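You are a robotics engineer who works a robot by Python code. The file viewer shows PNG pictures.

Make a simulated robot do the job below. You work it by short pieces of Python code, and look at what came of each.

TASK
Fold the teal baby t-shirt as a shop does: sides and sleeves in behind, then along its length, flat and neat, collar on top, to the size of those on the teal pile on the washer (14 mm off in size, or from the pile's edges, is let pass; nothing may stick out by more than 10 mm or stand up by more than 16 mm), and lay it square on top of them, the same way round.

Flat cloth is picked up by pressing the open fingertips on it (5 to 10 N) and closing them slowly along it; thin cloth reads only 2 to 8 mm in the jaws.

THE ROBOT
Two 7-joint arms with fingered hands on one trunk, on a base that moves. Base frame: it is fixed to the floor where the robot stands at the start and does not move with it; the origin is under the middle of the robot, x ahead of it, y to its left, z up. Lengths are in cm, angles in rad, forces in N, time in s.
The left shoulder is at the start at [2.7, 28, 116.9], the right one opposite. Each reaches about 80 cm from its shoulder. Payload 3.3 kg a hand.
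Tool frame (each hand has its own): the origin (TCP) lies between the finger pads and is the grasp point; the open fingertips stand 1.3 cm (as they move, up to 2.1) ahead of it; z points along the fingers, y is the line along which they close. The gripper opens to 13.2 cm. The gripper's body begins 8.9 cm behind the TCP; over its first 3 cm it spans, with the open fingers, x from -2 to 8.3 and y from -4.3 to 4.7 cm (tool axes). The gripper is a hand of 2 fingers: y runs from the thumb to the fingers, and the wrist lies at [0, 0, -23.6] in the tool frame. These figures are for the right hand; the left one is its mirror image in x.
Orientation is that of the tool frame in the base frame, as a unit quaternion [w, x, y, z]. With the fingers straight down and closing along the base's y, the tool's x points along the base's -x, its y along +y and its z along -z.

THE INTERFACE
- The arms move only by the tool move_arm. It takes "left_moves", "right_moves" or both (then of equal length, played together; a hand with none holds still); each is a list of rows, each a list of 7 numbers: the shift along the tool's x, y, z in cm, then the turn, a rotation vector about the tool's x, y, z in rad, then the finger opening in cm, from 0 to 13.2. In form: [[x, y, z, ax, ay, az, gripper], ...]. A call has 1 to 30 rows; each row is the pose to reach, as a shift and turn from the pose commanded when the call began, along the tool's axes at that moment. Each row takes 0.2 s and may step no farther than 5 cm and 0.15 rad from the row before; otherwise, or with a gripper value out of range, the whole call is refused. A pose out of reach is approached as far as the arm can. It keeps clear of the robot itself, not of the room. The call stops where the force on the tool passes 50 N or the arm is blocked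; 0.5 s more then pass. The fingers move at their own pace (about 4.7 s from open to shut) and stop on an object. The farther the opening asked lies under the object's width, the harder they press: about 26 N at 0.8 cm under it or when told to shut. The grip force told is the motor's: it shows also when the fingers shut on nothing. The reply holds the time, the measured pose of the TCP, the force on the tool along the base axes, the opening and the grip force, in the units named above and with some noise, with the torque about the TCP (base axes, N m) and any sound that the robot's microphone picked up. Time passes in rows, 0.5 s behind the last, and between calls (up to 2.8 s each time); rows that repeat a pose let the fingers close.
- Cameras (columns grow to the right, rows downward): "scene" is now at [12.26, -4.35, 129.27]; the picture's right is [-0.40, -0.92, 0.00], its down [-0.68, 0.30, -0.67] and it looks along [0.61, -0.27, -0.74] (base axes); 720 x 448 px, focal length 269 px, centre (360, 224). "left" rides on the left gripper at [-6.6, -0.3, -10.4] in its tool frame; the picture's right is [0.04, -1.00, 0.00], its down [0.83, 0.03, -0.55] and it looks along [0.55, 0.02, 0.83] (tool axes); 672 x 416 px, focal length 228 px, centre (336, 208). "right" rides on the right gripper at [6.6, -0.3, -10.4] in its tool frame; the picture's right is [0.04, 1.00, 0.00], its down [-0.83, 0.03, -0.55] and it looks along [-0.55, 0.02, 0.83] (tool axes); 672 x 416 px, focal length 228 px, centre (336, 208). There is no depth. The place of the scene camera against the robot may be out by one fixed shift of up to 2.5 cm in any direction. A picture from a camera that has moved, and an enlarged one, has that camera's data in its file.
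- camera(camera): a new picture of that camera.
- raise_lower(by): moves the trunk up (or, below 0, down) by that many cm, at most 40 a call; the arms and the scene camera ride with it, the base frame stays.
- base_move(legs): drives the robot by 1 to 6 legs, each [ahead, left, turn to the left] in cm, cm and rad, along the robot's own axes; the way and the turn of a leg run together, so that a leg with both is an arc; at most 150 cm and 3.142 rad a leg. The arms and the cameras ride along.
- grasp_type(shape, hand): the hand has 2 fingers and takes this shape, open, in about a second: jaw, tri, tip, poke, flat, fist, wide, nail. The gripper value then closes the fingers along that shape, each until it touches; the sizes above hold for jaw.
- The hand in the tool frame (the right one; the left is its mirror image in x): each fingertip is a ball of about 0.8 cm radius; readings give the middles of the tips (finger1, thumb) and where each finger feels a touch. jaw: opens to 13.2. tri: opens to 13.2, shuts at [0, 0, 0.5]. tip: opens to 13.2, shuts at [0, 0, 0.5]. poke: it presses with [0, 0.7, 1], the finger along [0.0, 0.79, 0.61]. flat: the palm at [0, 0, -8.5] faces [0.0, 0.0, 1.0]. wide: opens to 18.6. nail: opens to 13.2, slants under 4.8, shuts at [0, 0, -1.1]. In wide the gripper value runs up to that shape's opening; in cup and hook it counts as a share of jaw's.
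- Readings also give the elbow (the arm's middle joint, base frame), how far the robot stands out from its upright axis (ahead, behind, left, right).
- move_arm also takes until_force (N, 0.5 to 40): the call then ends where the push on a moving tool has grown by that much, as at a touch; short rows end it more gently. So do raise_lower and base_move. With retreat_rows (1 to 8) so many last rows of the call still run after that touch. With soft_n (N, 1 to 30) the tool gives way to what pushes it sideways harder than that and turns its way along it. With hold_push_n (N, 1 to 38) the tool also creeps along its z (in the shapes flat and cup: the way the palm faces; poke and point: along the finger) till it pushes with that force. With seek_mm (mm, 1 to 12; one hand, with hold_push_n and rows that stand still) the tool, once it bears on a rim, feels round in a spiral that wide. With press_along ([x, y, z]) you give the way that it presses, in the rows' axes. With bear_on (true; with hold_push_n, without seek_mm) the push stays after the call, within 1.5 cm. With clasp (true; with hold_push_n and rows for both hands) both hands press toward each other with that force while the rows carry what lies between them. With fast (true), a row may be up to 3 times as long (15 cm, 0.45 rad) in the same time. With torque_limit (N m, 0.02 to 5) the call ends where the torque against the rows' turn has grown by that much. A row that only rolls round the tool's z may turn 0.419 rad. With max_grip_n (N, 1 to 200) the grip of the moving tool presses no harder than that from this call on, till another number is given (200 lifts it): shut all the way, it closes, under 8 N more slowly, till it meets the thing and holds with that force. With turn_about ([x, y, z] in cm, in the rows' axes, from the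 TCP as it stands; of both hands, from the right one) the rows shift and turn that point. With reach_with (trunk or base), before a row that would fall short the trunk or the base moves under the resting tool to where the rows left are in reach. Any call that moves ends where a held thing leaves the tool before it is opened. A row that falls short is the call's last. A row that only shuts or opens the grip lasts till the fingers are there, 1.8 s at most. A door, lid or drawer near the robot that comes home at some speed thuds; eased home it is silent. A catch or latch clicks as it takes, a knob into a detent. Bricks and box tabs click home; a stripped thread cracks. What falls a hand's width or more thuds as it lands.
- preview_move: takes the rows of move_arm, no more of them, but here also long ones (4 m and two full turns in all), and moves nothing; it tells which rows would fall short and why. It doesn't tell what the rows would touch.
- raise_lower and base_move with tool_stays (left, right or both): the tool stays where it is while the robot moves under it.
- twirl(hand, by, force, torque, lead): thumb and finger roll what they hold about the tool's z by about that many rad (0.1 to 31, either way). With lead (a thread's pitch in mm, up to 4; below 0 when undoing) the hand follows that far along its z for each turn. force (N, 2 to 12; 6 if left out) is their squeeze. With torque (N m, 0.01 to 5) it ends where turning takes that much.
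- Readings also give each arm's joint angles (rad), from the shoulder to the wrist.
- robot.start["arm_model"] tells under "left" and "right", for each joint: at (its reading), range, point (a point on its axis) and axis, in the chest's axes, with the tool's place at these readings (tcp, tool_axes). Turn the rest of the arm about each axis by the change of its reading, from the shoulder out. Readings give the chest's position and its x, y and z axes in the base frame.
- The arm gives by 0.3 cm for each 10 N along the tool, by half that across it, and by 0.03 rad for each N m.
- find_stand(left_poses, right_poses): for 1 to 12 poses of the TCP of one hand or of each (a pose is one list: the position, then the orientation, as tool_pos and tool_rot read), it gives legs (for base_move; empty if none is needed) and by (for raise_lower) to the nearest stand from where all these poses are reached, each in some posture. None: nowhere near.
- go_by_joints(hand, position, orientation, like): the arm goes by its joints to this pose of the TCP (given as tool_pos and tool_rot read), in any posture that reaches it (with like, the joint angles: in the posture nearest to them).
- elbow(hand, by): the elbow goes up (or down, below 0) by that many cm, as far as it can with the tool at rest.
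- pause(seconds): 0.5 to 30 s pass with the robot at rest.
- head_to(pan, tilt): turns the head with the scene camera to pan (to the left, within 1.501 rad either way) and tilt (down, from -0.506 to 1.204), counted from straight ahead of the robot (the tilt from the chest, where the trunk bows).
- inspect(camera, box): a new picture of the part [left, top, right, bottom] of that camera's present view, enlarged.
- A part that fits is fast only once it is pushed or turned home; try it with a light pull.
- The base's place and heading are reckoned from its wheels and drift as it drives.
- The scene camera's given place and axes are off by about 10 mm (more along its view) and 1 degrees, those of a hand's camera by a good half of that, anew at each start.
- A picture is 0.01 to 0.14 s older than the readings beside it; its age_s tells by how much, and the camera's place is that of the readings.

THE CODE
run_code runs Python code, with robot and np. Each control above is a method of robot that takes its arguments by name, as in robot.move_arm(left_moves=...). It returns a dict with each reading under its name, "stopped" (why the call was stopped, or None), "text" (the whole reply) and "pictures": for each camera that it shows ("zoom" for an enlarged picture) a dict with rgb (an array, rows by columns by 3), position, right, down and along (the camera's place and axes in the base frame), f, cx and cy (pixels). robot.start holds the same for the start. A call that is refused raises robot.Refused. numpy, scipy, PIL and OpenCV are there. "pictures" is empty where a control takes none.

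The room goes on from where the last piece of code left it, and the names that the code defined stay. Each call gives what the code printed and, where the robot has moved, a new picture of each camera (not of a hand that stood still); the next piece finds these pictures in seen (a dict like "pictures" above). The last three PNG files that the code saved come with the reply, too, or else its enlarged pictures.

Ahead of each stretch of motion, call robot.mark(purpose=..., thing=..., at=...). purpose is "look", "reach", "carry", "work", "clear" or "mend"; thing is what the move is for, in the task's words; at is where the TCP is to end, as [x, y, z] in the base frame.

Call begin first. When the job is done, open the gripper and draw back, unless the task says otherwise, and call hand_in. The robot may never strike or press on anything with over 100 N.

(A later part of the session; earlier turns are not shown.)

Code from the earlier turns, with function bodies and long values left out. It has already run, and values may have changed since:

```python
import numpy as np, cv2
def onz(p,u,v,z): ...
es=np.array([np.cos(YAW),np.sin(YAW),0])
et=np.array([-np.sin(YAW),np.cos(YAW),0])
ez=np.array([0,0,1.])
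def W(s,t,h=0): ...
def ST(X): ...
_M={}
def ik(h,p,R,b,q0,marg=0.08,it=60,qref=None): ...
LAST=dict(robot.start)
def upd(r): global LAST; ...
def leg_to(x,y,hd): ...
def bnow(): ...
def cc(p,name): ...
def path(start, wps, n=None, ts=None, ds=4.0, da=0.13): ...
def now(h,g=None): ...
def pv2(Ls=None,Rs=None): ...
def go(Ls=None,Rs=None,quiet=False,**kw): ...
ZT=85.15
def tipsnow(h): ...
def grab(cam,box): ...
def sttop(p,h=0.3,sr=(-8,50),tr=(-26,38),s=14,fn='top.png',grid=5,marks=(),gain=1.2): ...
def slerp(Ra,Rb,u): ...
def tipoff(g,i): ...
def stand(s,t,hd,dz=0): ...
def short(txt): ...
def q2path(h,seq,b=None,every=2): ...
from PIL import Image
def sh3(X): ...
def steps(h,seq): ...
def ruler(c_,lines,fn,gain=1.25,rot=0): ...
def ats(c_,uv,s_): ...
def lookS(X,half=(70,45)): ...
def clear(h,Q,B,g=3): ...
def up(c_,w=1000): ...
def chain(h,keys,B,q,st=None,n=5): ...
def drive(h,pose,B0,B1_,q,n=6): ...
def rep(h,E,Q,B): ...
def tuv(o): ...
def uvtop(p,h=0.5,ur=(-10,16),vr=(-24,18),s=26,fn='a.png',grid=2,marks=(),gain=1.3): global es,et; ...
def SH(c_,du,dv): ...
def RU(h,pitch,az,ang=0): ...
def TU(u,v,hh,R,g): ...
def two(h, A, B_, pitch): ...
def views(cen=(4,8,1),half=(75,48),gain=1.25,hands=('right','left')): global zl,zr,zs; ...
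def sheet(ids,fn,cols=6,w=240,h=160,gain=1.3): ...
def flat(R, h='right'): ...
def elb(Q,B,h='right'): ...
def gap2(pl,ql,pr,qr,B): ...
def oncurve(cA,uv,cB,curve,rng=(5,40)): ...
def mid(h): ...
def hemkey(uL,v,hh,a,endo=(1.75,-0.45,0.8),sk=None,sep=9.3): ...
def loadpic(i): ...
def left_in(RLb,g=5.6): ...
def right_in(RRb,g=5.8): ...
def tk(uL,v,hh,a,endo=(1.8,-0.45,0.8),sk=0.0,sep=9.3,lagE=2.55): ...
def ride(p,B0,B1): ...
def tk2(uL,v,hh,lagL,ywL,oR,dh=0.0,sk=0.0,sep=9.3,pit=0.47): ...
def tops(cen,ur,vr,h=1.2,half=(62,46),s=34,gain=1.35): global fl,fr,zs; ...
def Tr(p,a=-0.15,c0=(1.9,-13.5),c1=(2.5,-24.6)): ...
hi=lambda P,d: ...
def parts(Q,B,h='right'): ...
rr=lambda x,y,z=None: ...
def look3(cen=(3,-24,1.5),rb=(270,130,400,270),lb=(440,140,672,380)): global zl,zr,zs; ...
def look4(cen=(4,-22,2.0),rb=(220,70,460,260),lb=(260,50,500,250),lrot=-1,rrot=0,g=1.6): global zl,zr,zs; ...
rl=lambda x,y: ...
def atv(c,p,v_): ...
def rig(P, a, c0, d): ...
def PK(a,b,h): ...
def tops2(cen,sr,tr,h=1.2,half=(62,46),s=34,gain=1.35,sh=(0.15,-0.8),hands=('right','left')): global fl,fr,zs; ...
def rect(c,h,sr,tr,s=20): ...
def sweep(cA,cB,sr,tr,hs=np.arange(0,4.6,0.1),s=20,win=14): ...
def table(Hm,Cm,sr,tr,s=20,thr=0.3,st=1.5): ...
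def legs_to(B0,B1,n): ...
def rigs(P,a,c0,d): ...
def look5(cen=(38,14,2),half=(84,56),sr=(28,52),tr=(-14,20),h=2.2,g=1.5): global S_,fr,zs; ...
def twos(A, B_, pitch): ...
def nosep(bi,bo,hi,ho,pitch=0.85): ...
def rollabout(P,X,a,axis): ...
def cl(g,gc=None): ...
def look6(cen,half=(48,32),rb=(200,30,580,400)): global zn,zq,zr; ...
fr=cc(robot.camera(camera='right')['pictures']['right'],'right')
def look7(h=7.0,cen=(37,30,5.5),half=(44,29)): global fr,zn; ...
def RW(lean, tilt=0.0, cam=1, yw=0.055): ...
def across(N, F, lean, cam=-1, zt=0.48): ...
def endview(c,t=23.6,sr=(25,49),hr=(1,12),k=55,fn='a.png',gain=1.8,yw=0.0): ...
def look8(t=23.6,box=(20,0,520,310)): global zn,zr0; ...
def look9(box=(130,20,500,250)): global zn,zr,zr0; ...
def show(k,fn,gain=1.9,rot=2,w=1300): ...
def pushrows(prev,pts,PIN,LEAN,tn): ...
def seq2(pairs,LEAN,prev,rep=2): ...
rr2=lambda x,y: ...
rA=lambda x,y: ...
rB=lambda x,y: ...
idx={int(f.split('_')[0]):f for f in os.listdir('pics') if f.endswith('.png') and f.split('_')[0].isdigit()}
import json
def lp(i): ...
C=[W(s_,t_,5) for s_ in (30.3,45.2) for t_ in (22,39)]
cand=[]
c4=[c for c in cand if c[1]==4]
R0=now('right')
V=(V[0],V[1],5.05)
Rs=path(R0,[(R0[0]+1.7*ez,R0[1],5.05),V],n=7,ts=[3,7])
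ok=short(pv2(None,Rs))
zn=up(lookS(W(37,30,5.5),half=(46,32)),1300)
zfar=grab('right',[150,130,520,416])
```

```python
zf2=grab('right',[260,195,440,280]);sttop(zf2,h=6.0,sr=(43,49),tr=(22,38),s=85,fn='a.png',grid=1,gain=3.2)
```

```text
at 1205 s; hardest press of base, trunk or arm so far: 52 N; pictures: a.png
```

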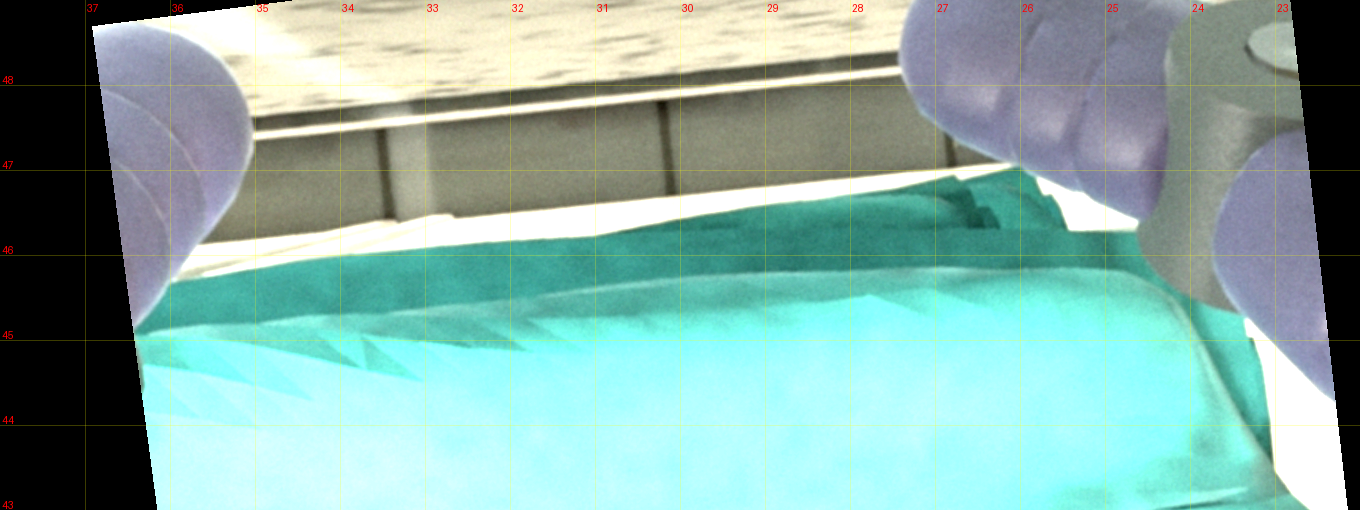

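```python
R0=now('right');PITCH=0.95
def tip2(s_,t_,h_,pitch=None,dh=0.35):
    P=twos((s_,t_,h_),(s_-0.12,t_+1.6,h_+dh),PITCH if pitch is None else pitch);return (P[0],P[1],0.0)
V=tip2(36.2,24.6,10.6);K0=tip2(36.2,24.6,6.8);K1=tip2(37.6,24.7,6.8)
Rs=path(R0,[(0.5*(R0[0]+V[0])+0.8*ez,slerp(R0[1],V[1],0.5),2.0),V],n=12,ts=[6,12]);Rs=[(p,R,g if g>1.3 else 0.0) for p,R,g in Rs]
ok=short(pv2(None,Rs+[K0,K1]));print(ok,q2path('right',Rs+[K0,K1])[-3:].round(2));assert ok=='every row is in reach'
robot.mark(purpose='reach',thing='folded teal baby t-shirt (collar end)',at=[float(x) for x in K0[0]])
r=go(None,Rs);print([sh3(t) for t in tipsnow('right')])
look7(7.2,half=(46,32));fr1=fr
```

```text
every row is in reach [[ 2.16  1.64 -1.92  1.63 -1.27 -0.46 -2.15]
 [ 2.09  1.66 -2.01  1.64 -1.1  -0.47 -2.16]
 [ 2.09  1.63 -2.02  1.57 -1.06 -0.44 -2.2 ]]
t=1208.0 stopped=None
L st=[-31.62  53.74] h=5.91 F=[1.7, 2.1, -1.2] w=0.00 g=3.1 q=[0.13, 0.46, -0.48, 2.4, -0.81, -0.75, 2.48] tips=[[0.03, 0.65, 0.55], [0.04, -0.72, 0.41]]
R st=[35.64 25.19] h=11.13 F=[-0.1, 0.4, 0.6] w=0.00 g=3.3 q=[2.2, 1.65, -1.92, 1.67, -1.31, -0.48, -2.13] tips=[[-0.1, 0.65, 0.49], [0.03, -0.59, 0.5]]
right joints allow a turn about the tool's z of: [5.061, -0.873]
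hardest press of base, trunk or arm so far: 52 N
stops so far: 3
[array([35.89, 24.67, 10.55]), array([35.91, 25.87, 10.88])]
[35.01 22.86 22.4 ]
at 1208 s; hardest press of base, trunk or arm so far: 52 N; pictures: scene, right, s.png, a.png
```

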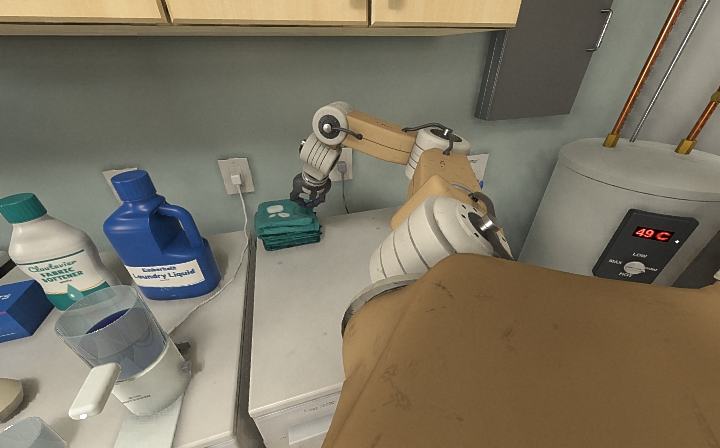

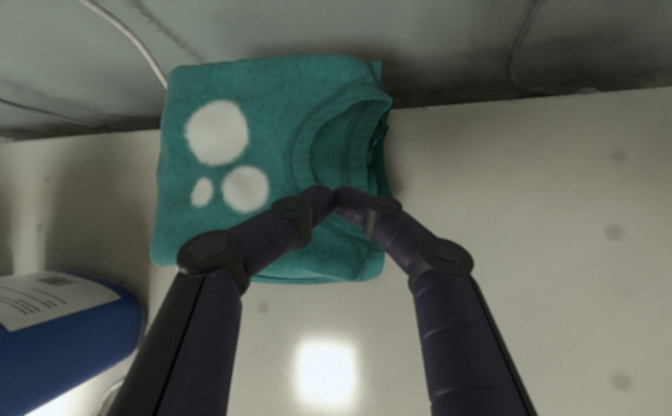

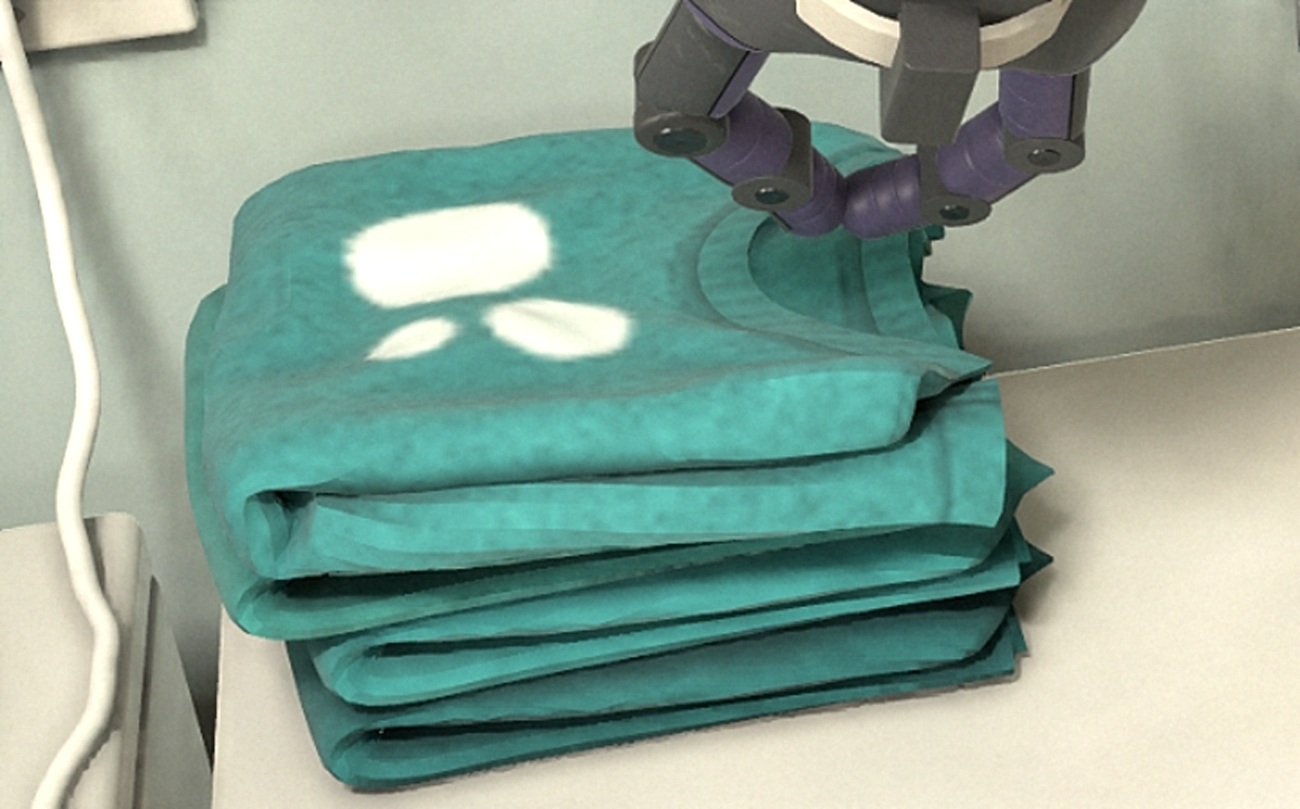

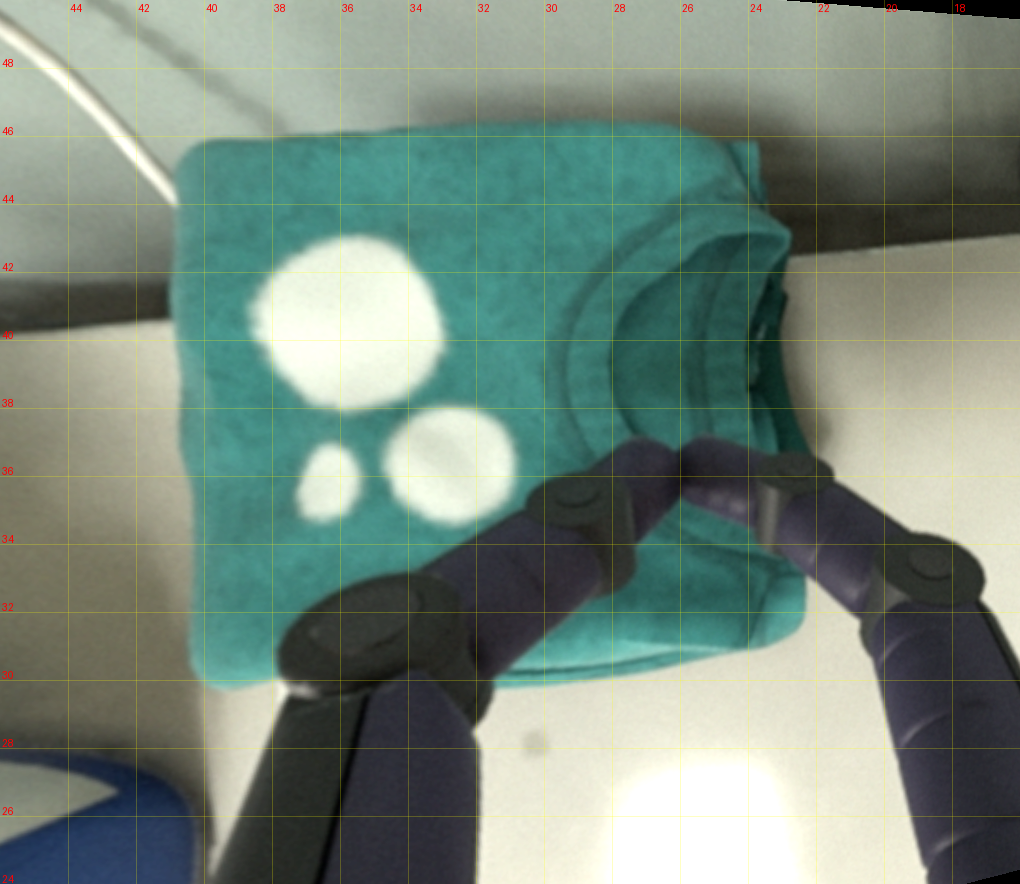

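```python
R0=now('right');B=bnow()
for pitch in (0.3,0.45,0.6):
    K0=twos((28.9,25.3,6.9),(28.2,32.4,7.0),pitch);K1=twos((32.9,25.3,7.2),(31.7,32.4,7.35),pitch)
    V=(K0[0]+1.2*ez-0.8*es,K0[1],K0[2]);M=(0.5*(R0[0]+V[0])+2.2*ez-1.0*es,slerp(R0[1],V[1],0.5),3.0)
    Rs=path(R0,[M,V],n=12,ts=[6,12]);Rs=[(p,R,g if g>1.3 else 0.0) for p,R,g in Rs]
    Q=q2path('right',Rs+[K0,K1]);q,e,P=ik('right',K0[0],K0[1],B,Q[-2])
    print(pitch,short(pv2(None,Rs+[K0,K1])),steps('right',Rs),Q[[11,13]].round(2),round(e,2),'elb',sh3(P[3]),'wr',sh3(P[5]),'cam',sh3(K0[0]+K0[1]@np.array([6.6,0,-10.4])),[x.min().round(1) for x in clear('right',Q,B)])
print([sh3(P_[0]+P_[1]@tipoff(P_[2],1)).round(1).tolist() for P_ in Rs])
```

```text
0.3 [('right', '11, 12, 13', '(1 is at the shoulder)')] (np.float64(1.1), np.float64(0.055)) [[ 0.77  1.46 -1.28  2.18 -0.35 -1.67 -2.32]
 [ 1.9   1.17 -2.55  1.96 -1.26 -1.4  -1.15]] 0.03 elb [11.03  4.76 28.03] wr [ 5.63 26.51 14.1 ] cam [20.16 27.89 16.47] [np.float64(13.9), np.float64(6.3), np.float64(18.2)]
0.45 every row is in reach (np.float64(1.1), np.float64(0.043)) [[ 2.08  1.2  -2.55  2.12 -1.45 -1.16 -1.06]
 [ 2.15  1.47 -2.55  2.03 -0.83 -1.24 -1.91]] 2.61 elb [12.25 11.19 34.62] wr [ 8.49 25.22 17.59] cam [21.67 28.02 17.62] [np.float64(13.1), np.float64(8.0), np.float64(18.1)]
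0.6 every row is in reach (np.float64(1.1), np.float64(0.032)) [[-0.82  2.16  0.3   2.15 -1.32 -0.88 -0.94]
 [-0.59  1.88  0.15  2.   -0.93 -0.93 -1.66]] 0.0 elb [11.08 15.03 40.45] wr [ 8.76 26.7  20.57] cam [23.34 28.17 18.54] [np.float64(13.2), np.float64(9.6), np.float64(17.0)]
[[34.9, 26.4, 11.3], [33.9, 26.7, 11.5], [33.0, 27.8, 11.8], [32.1, 28.3, 11.9], [31.3, 28.8, 11.9], [30.6, 29.4, 11.9], [30.0, 29.9, 11.8], [29.4, 30.4, 11.4], [28.8, 30.9, 10.8], [28.3, 31.4, 10.0], [27.8, 31.9, 9.2], [27.4, 32.4, 8.2]]
at 1208 s; hardest press of base, trunk or arm so far: 52 N; pictures: scene
```

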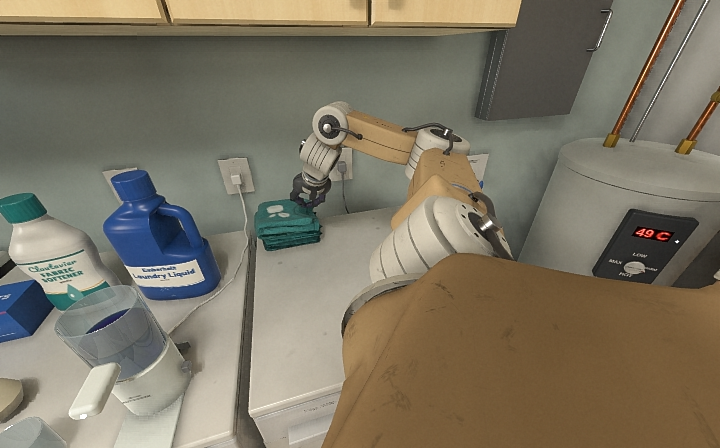

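```python
print(_M['right'][5].round(2).tolist())
q0=np.array(LAST['right_joint angles'])
for db in (0,-8,-14):
  BB=stand(-43.4+db,21.8,B[2],B[3])
  E0,Q0=drive('right',R0,B,BB,q0,n=6)
  for pitch in (0.45,0.6,0.75,0.9):
    K0=twos((28.9,25.3,6.9),(28.2,32.4,7.0),pitch);K1=twos((32.9,25.3,7.2),(31.7,32.4,7.35),pitch);V=(K0[0]+4*ez,K0[1],K0[2])
    E,Q=chain('right',[V,K0,K1],BB,Q0[-1],st=R0,n=10);q,e,P=ik('right',K0[0],K0[1],BB,Q[19])
    print(db,pitch,E0.max().round(1),E.max().round(1),np.abs(np.diff(Q,axis=0)).max().round(2),Q[19].round(2),Q[29].round(2),'elb',sh3(P[3]).round(0))
```

```text
[[-1.15, 2.97], [-0.4, 2.57], [-2.57, 2.57], [0.03, 2.51], [-1.47, 1.47], [-2.01, 2.01], [-3.0, 3.0]]
0 0.45 0.0 3.9 0.46 [ 2.    1.23 -2.49  2.08 -1.39 -1.2  -1.13] [ 2.1   1.49 -2.49  2.03 -0.82 -1.24 -1.94] elb [12. 11. 35.]
0 0.6 0.0 3.2 0.38 [ 2.13  1.25 -2.49  2.08 -1.39 -0.99 -1.24] [ 2.25  1.48 -2.48  1.99 -1.07 -1.01 -1.82] elb [12. 10. 36.]
0 0.75 0.0 0.7 1.68 [-0.66  2.01  0.27  2.06 -1.17 -0.72 -1.32] [-0.47  1.83  0.18  1.93 -1.02 -0.71 -1.76] elb [11. 11. 41.]
0 0.9 0.0 0.4 1.72 [-0.54  1.96  0.26  1.97 -1.15 -0.5  -1.51] [-0.44  1.86  0.21  1.82 -1.05 -0.47 -1.83] elb [11.  9. 41.]
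-8 0.45 0.0 0.0 0.11 [ 1.87  1.44 -2.26  1.84 -0.74 -1.16 -2.01] [ 1.92  1.52 -2.33  1.72 -0.36 -0.99 -2.43] elb [ 4.  6. 32.]
-8 0.6 0.0 0.0 0.09 [ 1.93  1.44 -2.17  1.78 -0.97 -0.95 -1.95] [ 1.94  1.51 -2.18  1.66 -0.7  -0.82 -2.29] elb [ 4.  6. 33.]
-8 0.75 0.0 0.0 0.07 [ 1.98  1.42 -2.11  1.69 -1.1  -0.74 -1.97] [ 1.98  1.46 -2.12  1.54 -0.9  -0.63 -2.26] elb [ 4.  6. 33.]
-8 0.9 0.0 0.0 0.05 [ 2.01  1.38 -2.07  1.54 -1.18 -0.53 -2.03] [ 2.01  1.38 -2.08  1.36 -1.04 -0.42 -2.28] elb [ 4.  7. 34.]
-14 0.45 0.0 0.0 0.18 [ 1.79  1.42 -2.22  1.59 -0.46 -0.97 -2.29] [ 1.79  1.42 -2.26  1.42 -0.29 -0.77 -2.45] elb [-2.  6. 32.]
-14 0.6 0.0 0.0 0.15 [ 1.87  1.41 -2.15  1.51 -0.72 -0.78 -2.21] [ 1.86  1.4  -2.18  1.34 -0.55 -0.6  -2.4 ] elb [-2.  7. 33.]
-14 0.75 0.0 0.0 0.13 [ 1.92  1.36 -2.11  1.38 -0.89 -0.58 -2.21] [ 1.9   1.33 -2.13  1.18 -0.74 -0.41 -2.4 ] elb [-2.  8. 34.]
-14 0.9 0.0 0.0 0.09 [ 1.95  1.28 -2.09  1.19 -1.   -0.37 -2.26] [ 1.9   1.22 -2.12  0.93 -0.88 -0.17 -2.45] elb [-2. 10. 35.]
at 1208 s; hardest press of base, trunk or arm so far: 52 N; pictures: none, as the robot has not moved
```

```python
P_=[]
for k,f in idx.items():
    if f.endswith('scene.png'):
        try: d=json.load(open('pics/'+f.replace('.png','.json')))
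        except Exception: continue
        if 'position' in d: P_.append(tuple(np.round(ST(np.array(d['position']))/3)*3))
import collections;print(collections.Counter(P_).most_common(40))
print('cam now',ST(np.array(seen['scene']['position'])),[ (k,LAST[k]) for k in LAST if 'stand' in k])
```

```text
[((np.float64(-33.0), np.float64(-27.0)), 46), ((np.float64(-36.0), np.float64(-18.0)), 45), ((np.float64(-33.0), np.float64(-6.0)), 37), ((np.float64(-30.0), np.float64(21.0)), 36), ((np.float64(-30.0), np.float64(24.0)), 27), ((np.float64(-21.0), np.float64(0.0)), 26), ((np.float64(-33.0), np.float64(-9.0)), 24), ((np.float64(-36.0), np.float64(-27.0)), 23), ((np.float64(-30.0), np.float64(6.0)), 19), ((np.float64(-30.0), np.float64(0.0)), 19), ((np.float64(-36.0), np.float64(-21.0)), 18), ((np.float64(-36.0), np.float64(-9.0)), 17), ((np.float64(-36.0), np.float64(-6.0)), 11), ((np.float64(-30.0), np.float64(27.0)), 10), ((np.float64(-36.0), np.float64(-12.0)), 9), ((np.float64(-36.0), np.float64(-24.0)), 8), ((np.float64(-33.0), np.float64(-12.0)), 7), ((np.float64(-30.0), np.float64(-6.0)), 7), ((np.float64(-33.0), np.float64(-15.0)), 5), ((np.float64(-33.0), np.float64(3.0)), 5), ((np.float64(-33.0), np.float64(-21.0)), 5), ((np.float64(-57.0), np.float64(12.0)), 3), ((np.float64(-30.0), np.float64(-24.0)), 3), ((np.float64(-33.0), np.float64(15.0)), 3), ((np.float64(-33.0), np.float64(-36.0)), 2), ((np.float64(-39.0), np.float64(-3.0)), 2), ((np.float64(-30.0), np.float64(15.0)), 2), ((np.float64(-33.0), np.float64(-3.0)), 2), ((np.float64(-54.0), np.float64(3.0)), 1), ((np.float64(-39.0), np.float64(-12.0)), 1), ((np.float64(-36.0), np.float64(-0.0)), 1)]
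cam now [-29.96041037  21.64672113] [('stands out', [40.0, 30.0, 46.0, 72.0])]
at 1208 s; hardest press of base, trunk or arm so far: 52 N; pictures: none, as the robot has not moved
```

```python
PITCH=0.5;K0=twos((28.9,25.3,6.9),(28.2,32.4,7.0),PITCH);R0=now('right')
robot.mark(purpose='reach',thing='folded teal baby t-shirt (near edge)',at=[float(x) for x in K0[0]])
Rs=path(R0,[(R0[0]+1.5*ez+1.5*et,slerp(R0[1],K0[1],0.25),3.0)],n=4);Rs=[(p,R,3.0) for p,R,g in Rs]
r=go(None,Rs,quiet=True)
BB=stand(-51.4,21.8,B[2],B[3])
r=upd(robot.base_move(legs=[leg_to(*BB[:3])]));B=bnow();print(r['stopped'],B,ST(np.array([*B[:2],0])),[sh3(t) for t in tipsnow('right')])
R0=now('right');V=(K0[0]+0.8*ez-0.9*es,K0[1],K0[2])
Rs=path(R0,[(0.5*(R0[0]+V[0])-0.6*es+0.4*ez,slerp(R0[1],V[1],0.55),4.6),V],n=8,ts=[4,8])
ok=short(pv2(None,Rs+[K0]));print(ok,steps('right',Rs),q2path('right',Rs)[-1].round(2));assert ok=='every row is in reach'
r=go(None,Rs);print([sh3(t) for t in tipsnow('right')])
zn=up(lookS(W(35,30,6),half=(42,29)),1300);ruler(zn,[],'s.png',1.6)
zr0=grab('right',[170,30,510,260]);zr=up(zr0,1300);ruler(zr,[],'r.png',1.7);print(sh3(zr0['position']))
```

```text
None (-7.75, 0.5, 1.217, 0.269999999999996) [-51.39543817  22.02788143] [array([28.24, 24.62, 11.88]), array([27.83, 29.21, 12.63])]
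every row is in reach (np.float64(0.82), np.float64(0.049)) [ 1.91  1.46 -2.19  1.88 -0.95 -1.11 -1.9 ]
t=1212.9 stopped=None
L st=[-39.7   53.81] h=5.91 F=[1.5, 2.0, -1.3] w=0.00 g=3.2 q=[0.13, 0.46, -0.49, 2.4, -0.81, -0.75, 2.47] tips=[[0.03, 0.65, 0.55], [0.04, -0.72, 0.41]]
R st=[27.23 28.81] h=7.99 F=[-0.2, 0.4, 0.2] w=5.45 g=0.0 q=[1.88, 1.45, -2.14, 1.87, -1.02, -1.11, -1.85] tips=[[0.02, 3.49, 0.47], [0.02, -3.58, 0.53]]
right joints allow a turn about the tool's z of: [4.887, -1.222]
hardest press of base, trunk or arm so far: 52 N
stops so far: 3
[array([27.98, 25.38,  7.72]), array([27.37, 32.42,  7.82])]
[21.72 28.23 18.12]
at 1213 s; hardest press of base, trunk or arm so far: 52 N; pictures: scene, right, left, s.png, r.png
```

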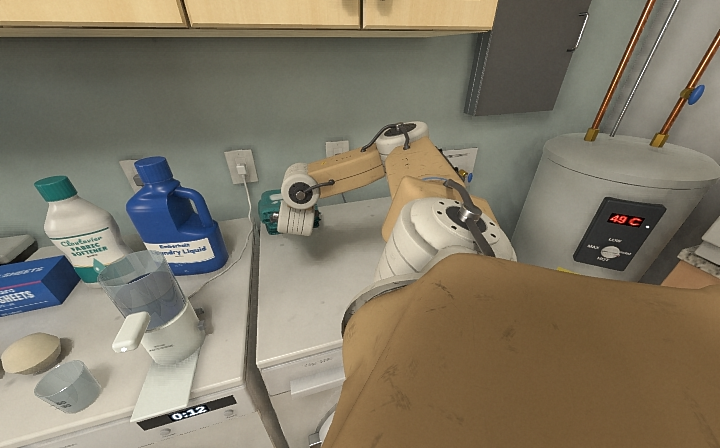

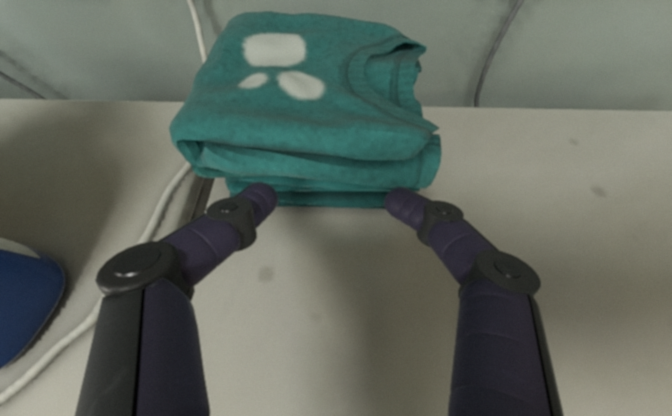

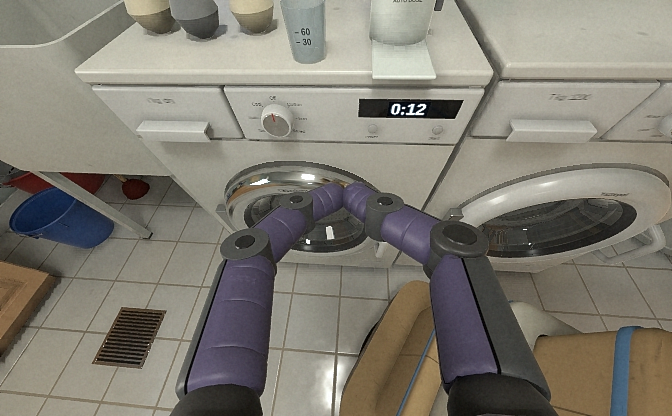

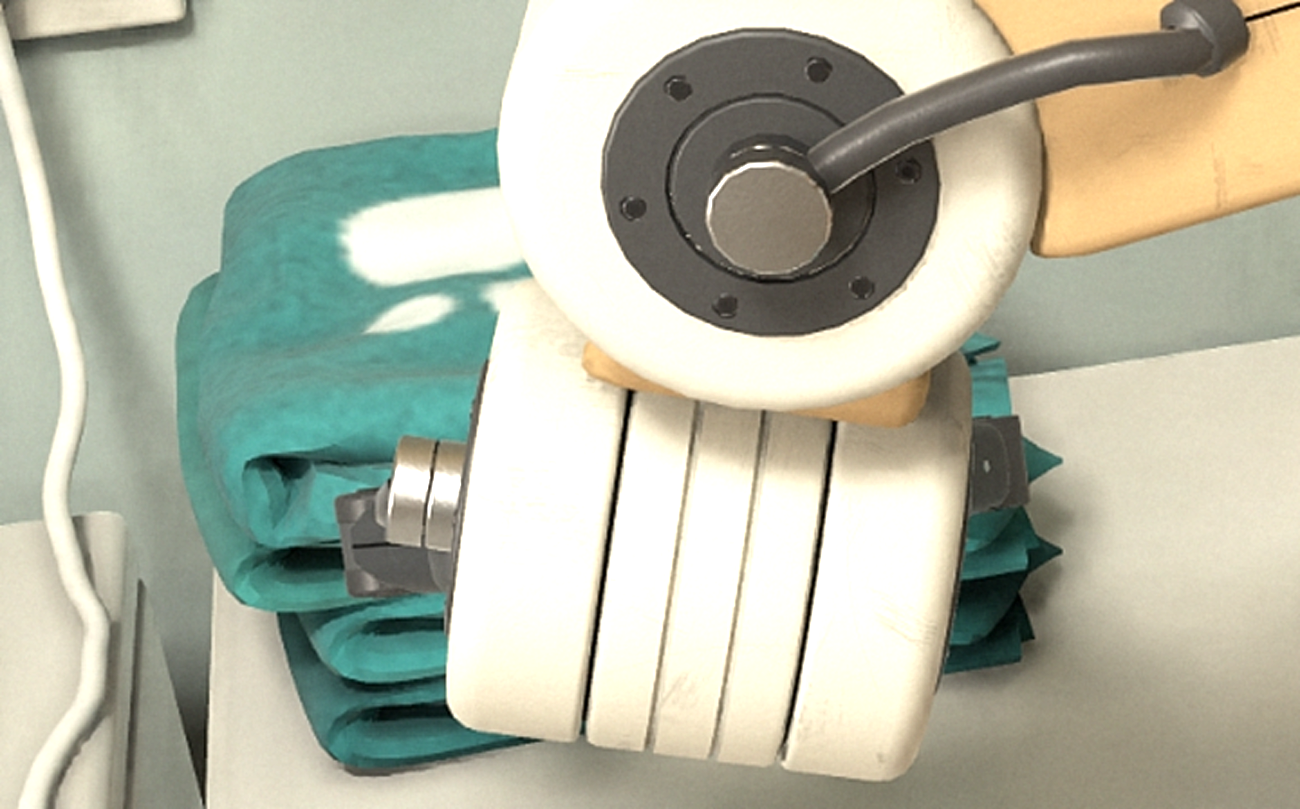

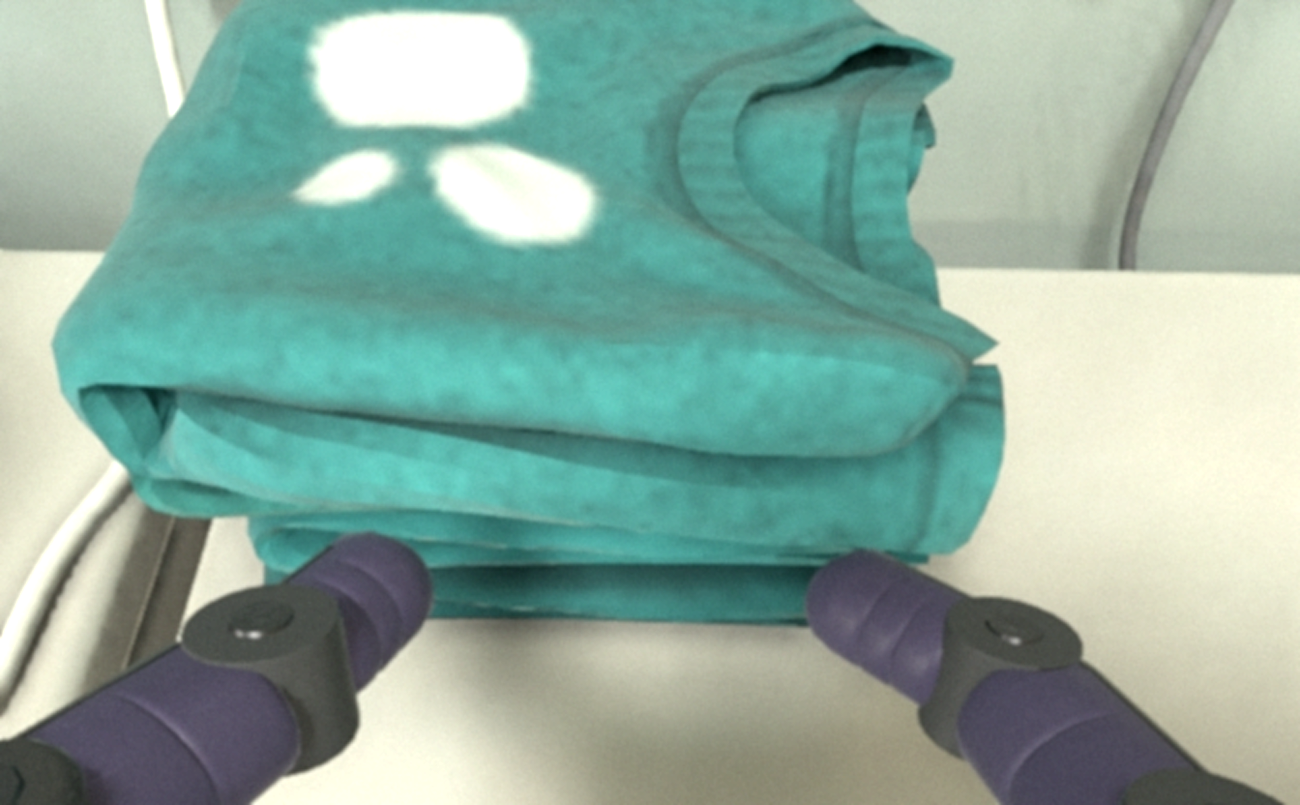

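```python
for uv,s_ in [((250,490),29.8),((400,510),29.75),((600,532),29.9),((700,548),30.1),((850,552),30.7),((945,553),31.05),((400,418),30.3),((600,432),30.4),((800,456),30.7),((400,428),30.3),((600,452),30.4),((700,472),30.6)]:
    print(uv,ats(zr,uv,s_))
print('bottom edge',[sh3(onz(zr,*uv,ZT+0.2)) for uv in [(440,617),(800,624)]],'2nd',[sh3(onz(zr,*uv,ZT+2.3)) for uv in [(300,570),(440,564),(800,562),(928,562)]],'top fold',sh3(onz(zr,180,516,ZT+4.2)))
```

```text
(250, 490) [29.8  36.03  6.27]
(400, 510) [29.75 33.26  6.18]
(600, 532) [29.9  29.63  5.89]
(700, 548) [30.1  27.76  5.39]
(850, 552) [30.7  24.78  4.87]
(945, 553) [31.05 22.82  4.65]
(400, 418) [30.3  32.93  8.04]
(600, 432) [30.4  29.64  8.04]
(800, 456) [30.7  26.3   7.57]
(400, 428) [30.3  32.99  7.79]
(600, 452) [30.4  29.65  7.54]
(700, 472) [30.6  27.93  7.02]
bottom edge [array([30.66, 33.97,  0.2 ]), array([31.53, 24.87,  0.2 ])] 2nd [array([30.44, 36.76,  2.3 ]), array([30.98, 33.61,  2.3 ]), array([32.02, 25.29,  2.3 ]), array([32.38, 22.29,  2.3 ])] top fold [30.39 38.62  4.2 ]
at 1213 s; hardest press of base, trunk or arm so far: 52 N; pictures: none, as the robot has not moved
```

```python
R0=now('right')
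def TW(f,th,g=None):
    P=twos(f,th,PITCH);return P if g is None else (P[0],P[1],g)
S0=TW((30.7,23.35,7.9),(28.6,32.1,6.6));G=S0[2];print(G)
Rs=path(R0,[S0],n=6)
r=go(None,Rs,quiet=True);print([sh3(t) for t in tipsnow('right')],r['right_ft_force'])
keys=[TW((31.6,23.45,7.25),(29.35,32.15,6.85),G),TW((32.3,23.5,7.0),(30.05,32.2,7.2),G),TW((33.2,23.5,7.0),(30.85,32.2,7.45),G)]
Rs=path(S0,keys,n=10,ts=[3.3,6.6,10])
ok=short(pv2(None,Rs));print(ok,[round(twos(*a,PITCH)[2],2) for a in [((31.6,23.45,7.25),(29.35,32.15,6.85)),((33.2,23.5,7.0),(30.85,32.2,7.45))]]);assert ok=='every row is in reach'
robot.mark(purpose='work',thing='folded teal baby t-shirt (roll the near side in)',at=[float(x) for x in Rs[-1][0]])
r=go(None,Rs);print([sh3(t) for t in tipsnow('right')])
def look10(box=(140,20,530,290),h=7.0):
    global zr0,zr,fr
    zr0=grab('right',list(box));zr=up(zr0,1300);ruler(zr,[],'r.png',1.7);print(sh3(zr0['position']))
    sttop(zr0,h=h,sr=(26,50),tr=(18,44),s=36,fn='a.png',grid=2,gain=1.6)
look10()
```

```text
7.441891992319309
[array([30.69, 23.32,  7.89]), array([28.64, 31.95,  6.57])] [-0.2, 0.2, 0.7]
every row is in reach [7.35, 7.37]
t=1216.9 stopped=None
L st=[-39.7  53.8] h=5.91 F=[1.3, 2.1, -1.4] w=0.02 g=3.1 q=[0.13, 0.46, -0.49, 2.4, -0.81, -0.75, 2.47] tips=[[0.03, 0.65, 0.55], [0.04, -0.72, 0.41]]
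R st=[31.58 27.76] h=7.50 F=[-0.9, 0.0, 1.2] w=7.35 g=0.0 q=[1.85, 1.68, -2.17, 1.77, -0.31, -0.84, -2.64] tips=[[-0.04, 4.52, 0.49], [-0.03, -4.45, 0.5]]
right joints allow a turn about the tool's z of: [5.76, -0.349]
hardest press of base, trunk or arm so far: 52 N
stops so far: 3
[array([33.17, 23.53,  7.03]), array([30.81, 32.17,  7.44])]
[26.33 25.97 17.63]
at 1217 s; hardest press of base, trunk or arm so far: 52 N; pictures: scene, right, r.png, a.png
```

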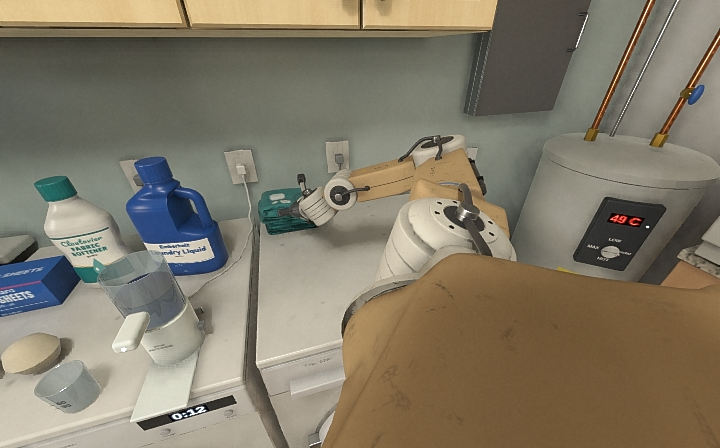

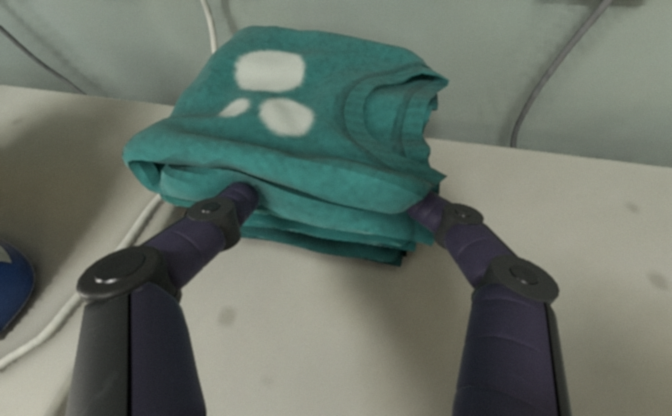

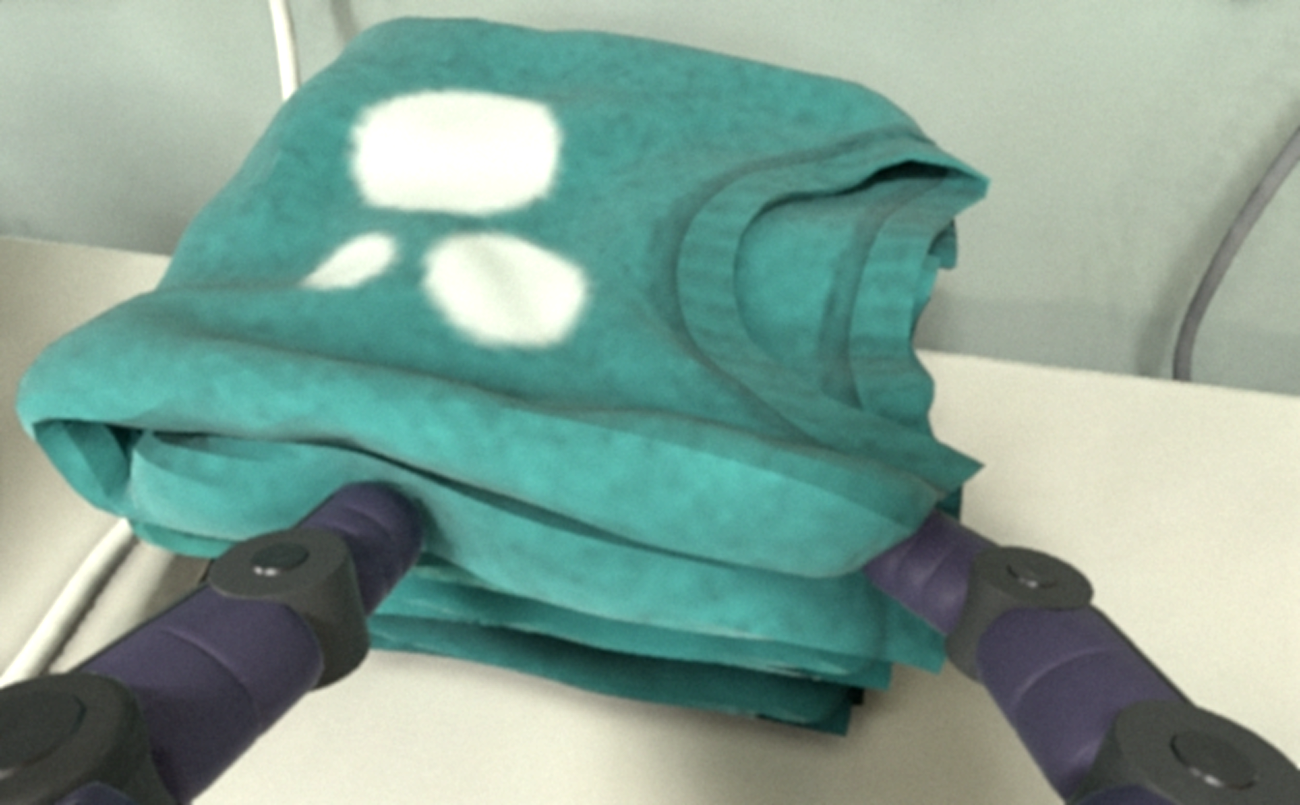

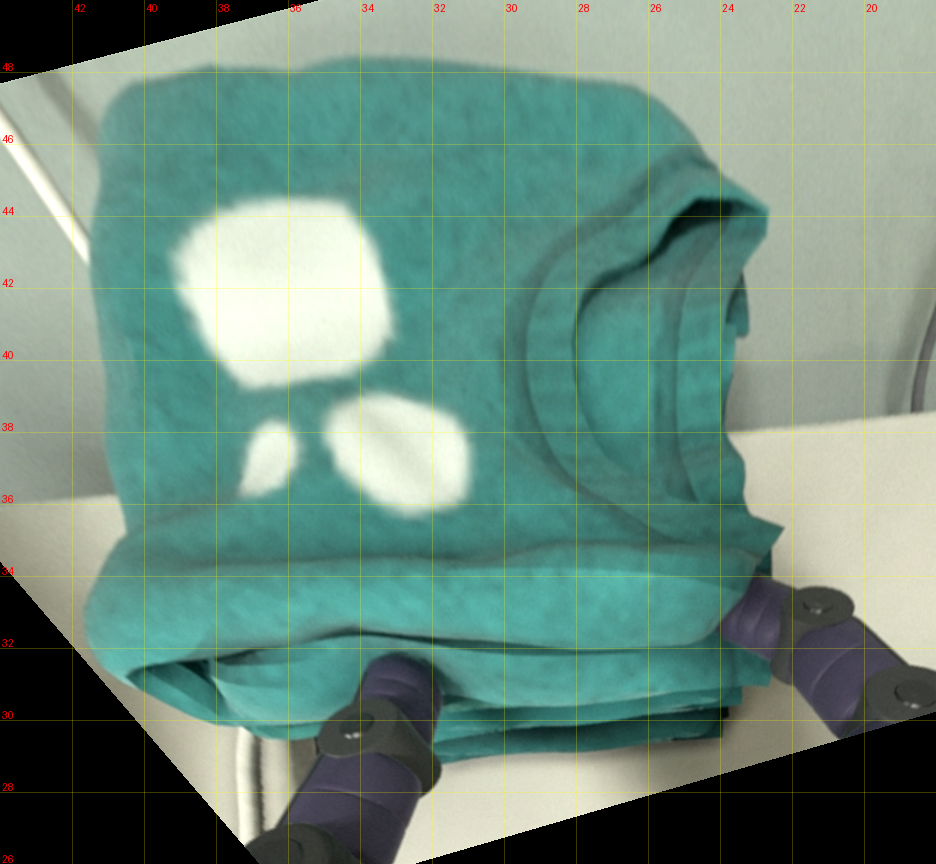

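```python
zn=up(lookS(W(34,32,6),half=(36,24)),1300);ruler(zn,[],'s.png',1.6)
z2=up(grab('right',[130,130,330,260]),1300);ruler(z2,[],'r.png',1.8)
```

```text
at 1217 s; hardest press of base, trunk or arm so far: 52 N; pictures: s.png, r.png
```

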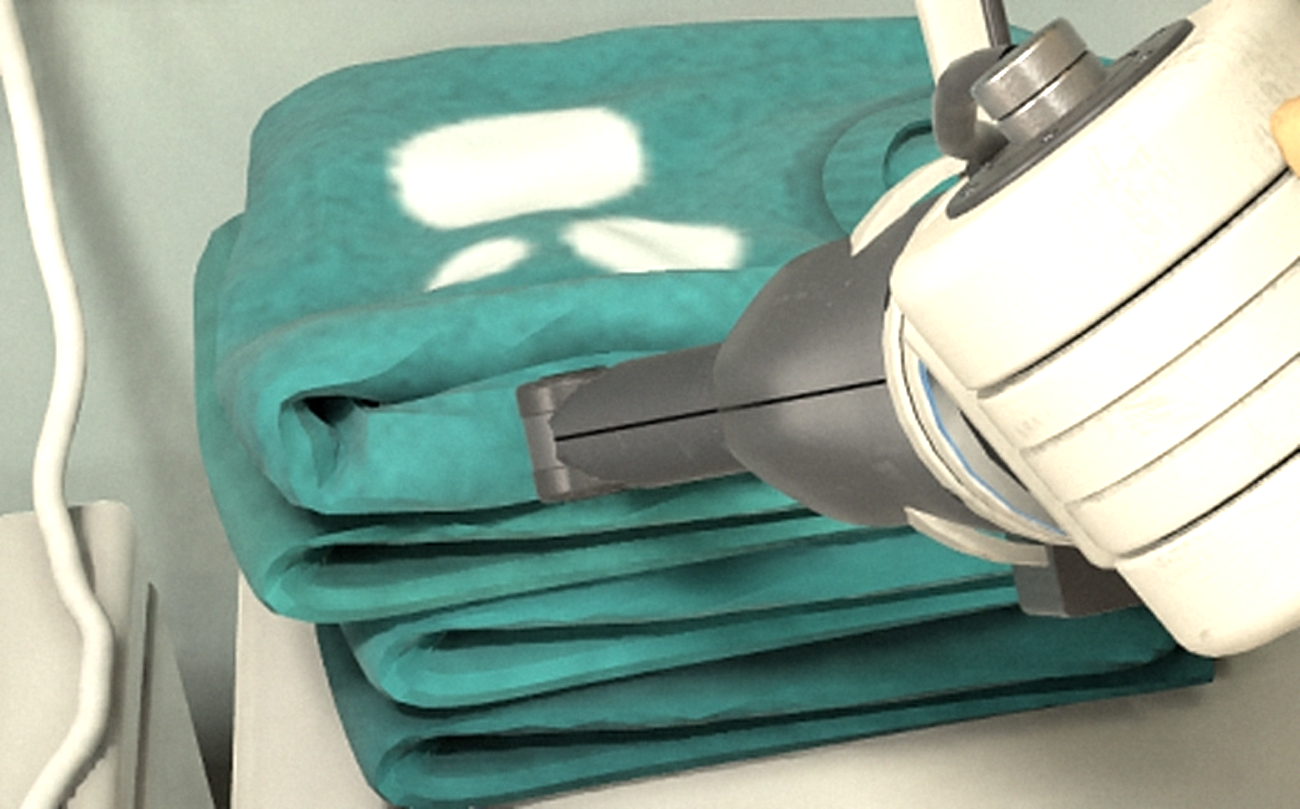

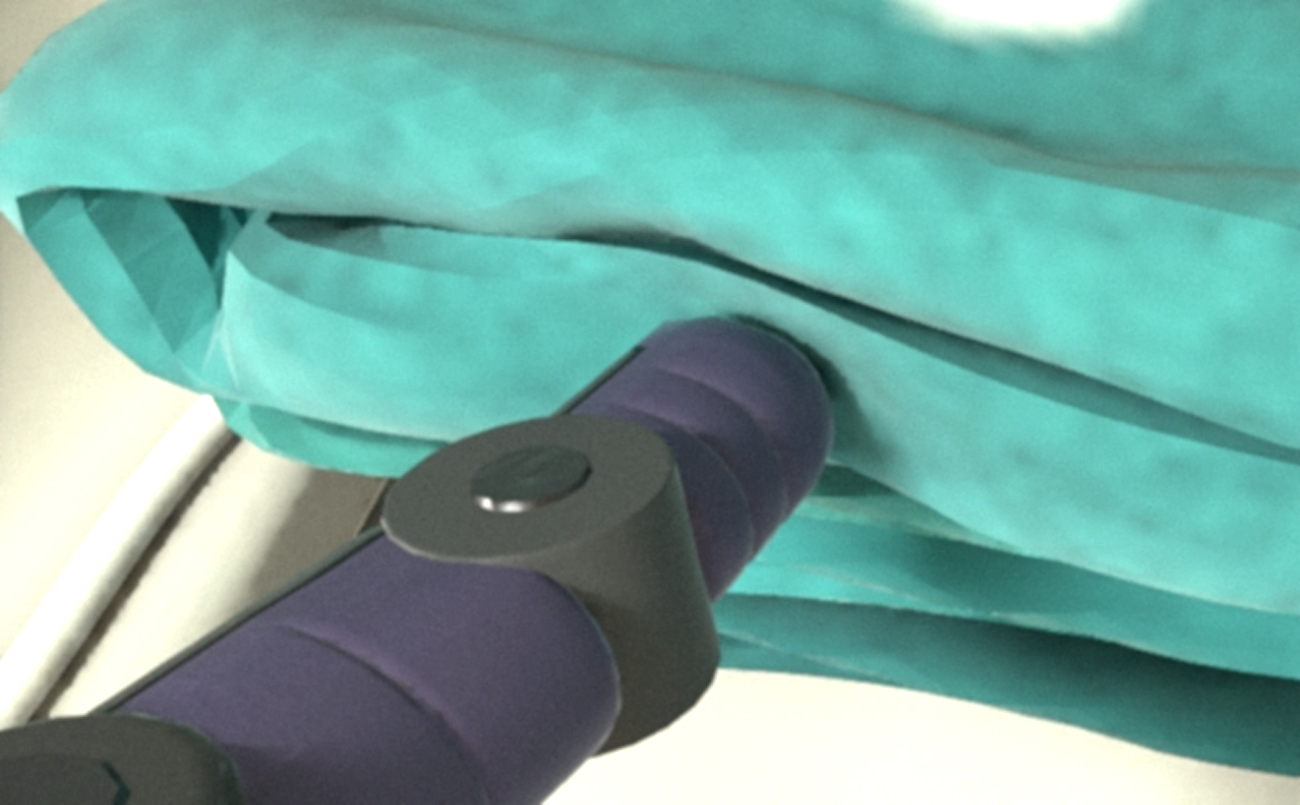

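```python
R0=now('right')
keys=[TW((33.65,23.5,7.0),(31.3,32.2,7.9),G),TW((34.1,23.45,7.0),(32.0,32.2,8.25),G),TW((34.5,23.4,7.0),(32.7,32.25,8.1),G),TW((34.7,23.4,7.0),(33.0,32.25,7.65),G)]
Rs=path(R0,keys,n=11,ts=[2.7,5.5,8.3,11])
ok=short(pv2(None,Rs));print(ok,[sh3(P[0]+P[1]@tipoff(G,i)) for P in keys[-1:] for i in (0,1)]);assert ok=='every row is in reach'
r=go(None,Rs);print([sh3(t) for t in tipsnow('right')])
look10();zn=up(lookS(W(34,32,6),half=(36,24)),1300);ruler(zn,[],'s.png',1.6)
```

```text
every row is in reach [array([34.69, 23.45,  7.  ]), array([32.99, 32.3 ,  7.65])]
t=1219.5 stopped=None
L st=[-39.72  53.8 ] h=5.90 F=[1.4, 2.1, -1.4] w=0.02 g=3.1 q=[0.13, 0.45, -0.49, 2.4, -0.81, -0.75, 2.47] tips=[[0.03, 0.65, 0.55], [0.04, -0.72, 0.41]]
R st=[33.43 27.76] h=7.56 F=[-2.2, 0.0, 3.5] w=7.39 g=0.1 q=[1.85, 1.6, -2.17, 1.68, -0.38, -0.84, -2.49] tips=[[-0.04, 4.52, 0.49], [-0.03, -4.59, 0.37]]
right joints allow a turn about the tool's z of: [5.411, -0.524]
hardest press of base, trunk or arm so far: 52 N
stops so far: 3
[array([34.67, 23.43,  6.95]), array([32.87, 32.33,  7.71])]
[28.1  26.09 17.68]
at 1220 s; hardest press of base, trunk or arm so far: 52 N; pictures: scene, right, r.png, a.png, s.png
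```

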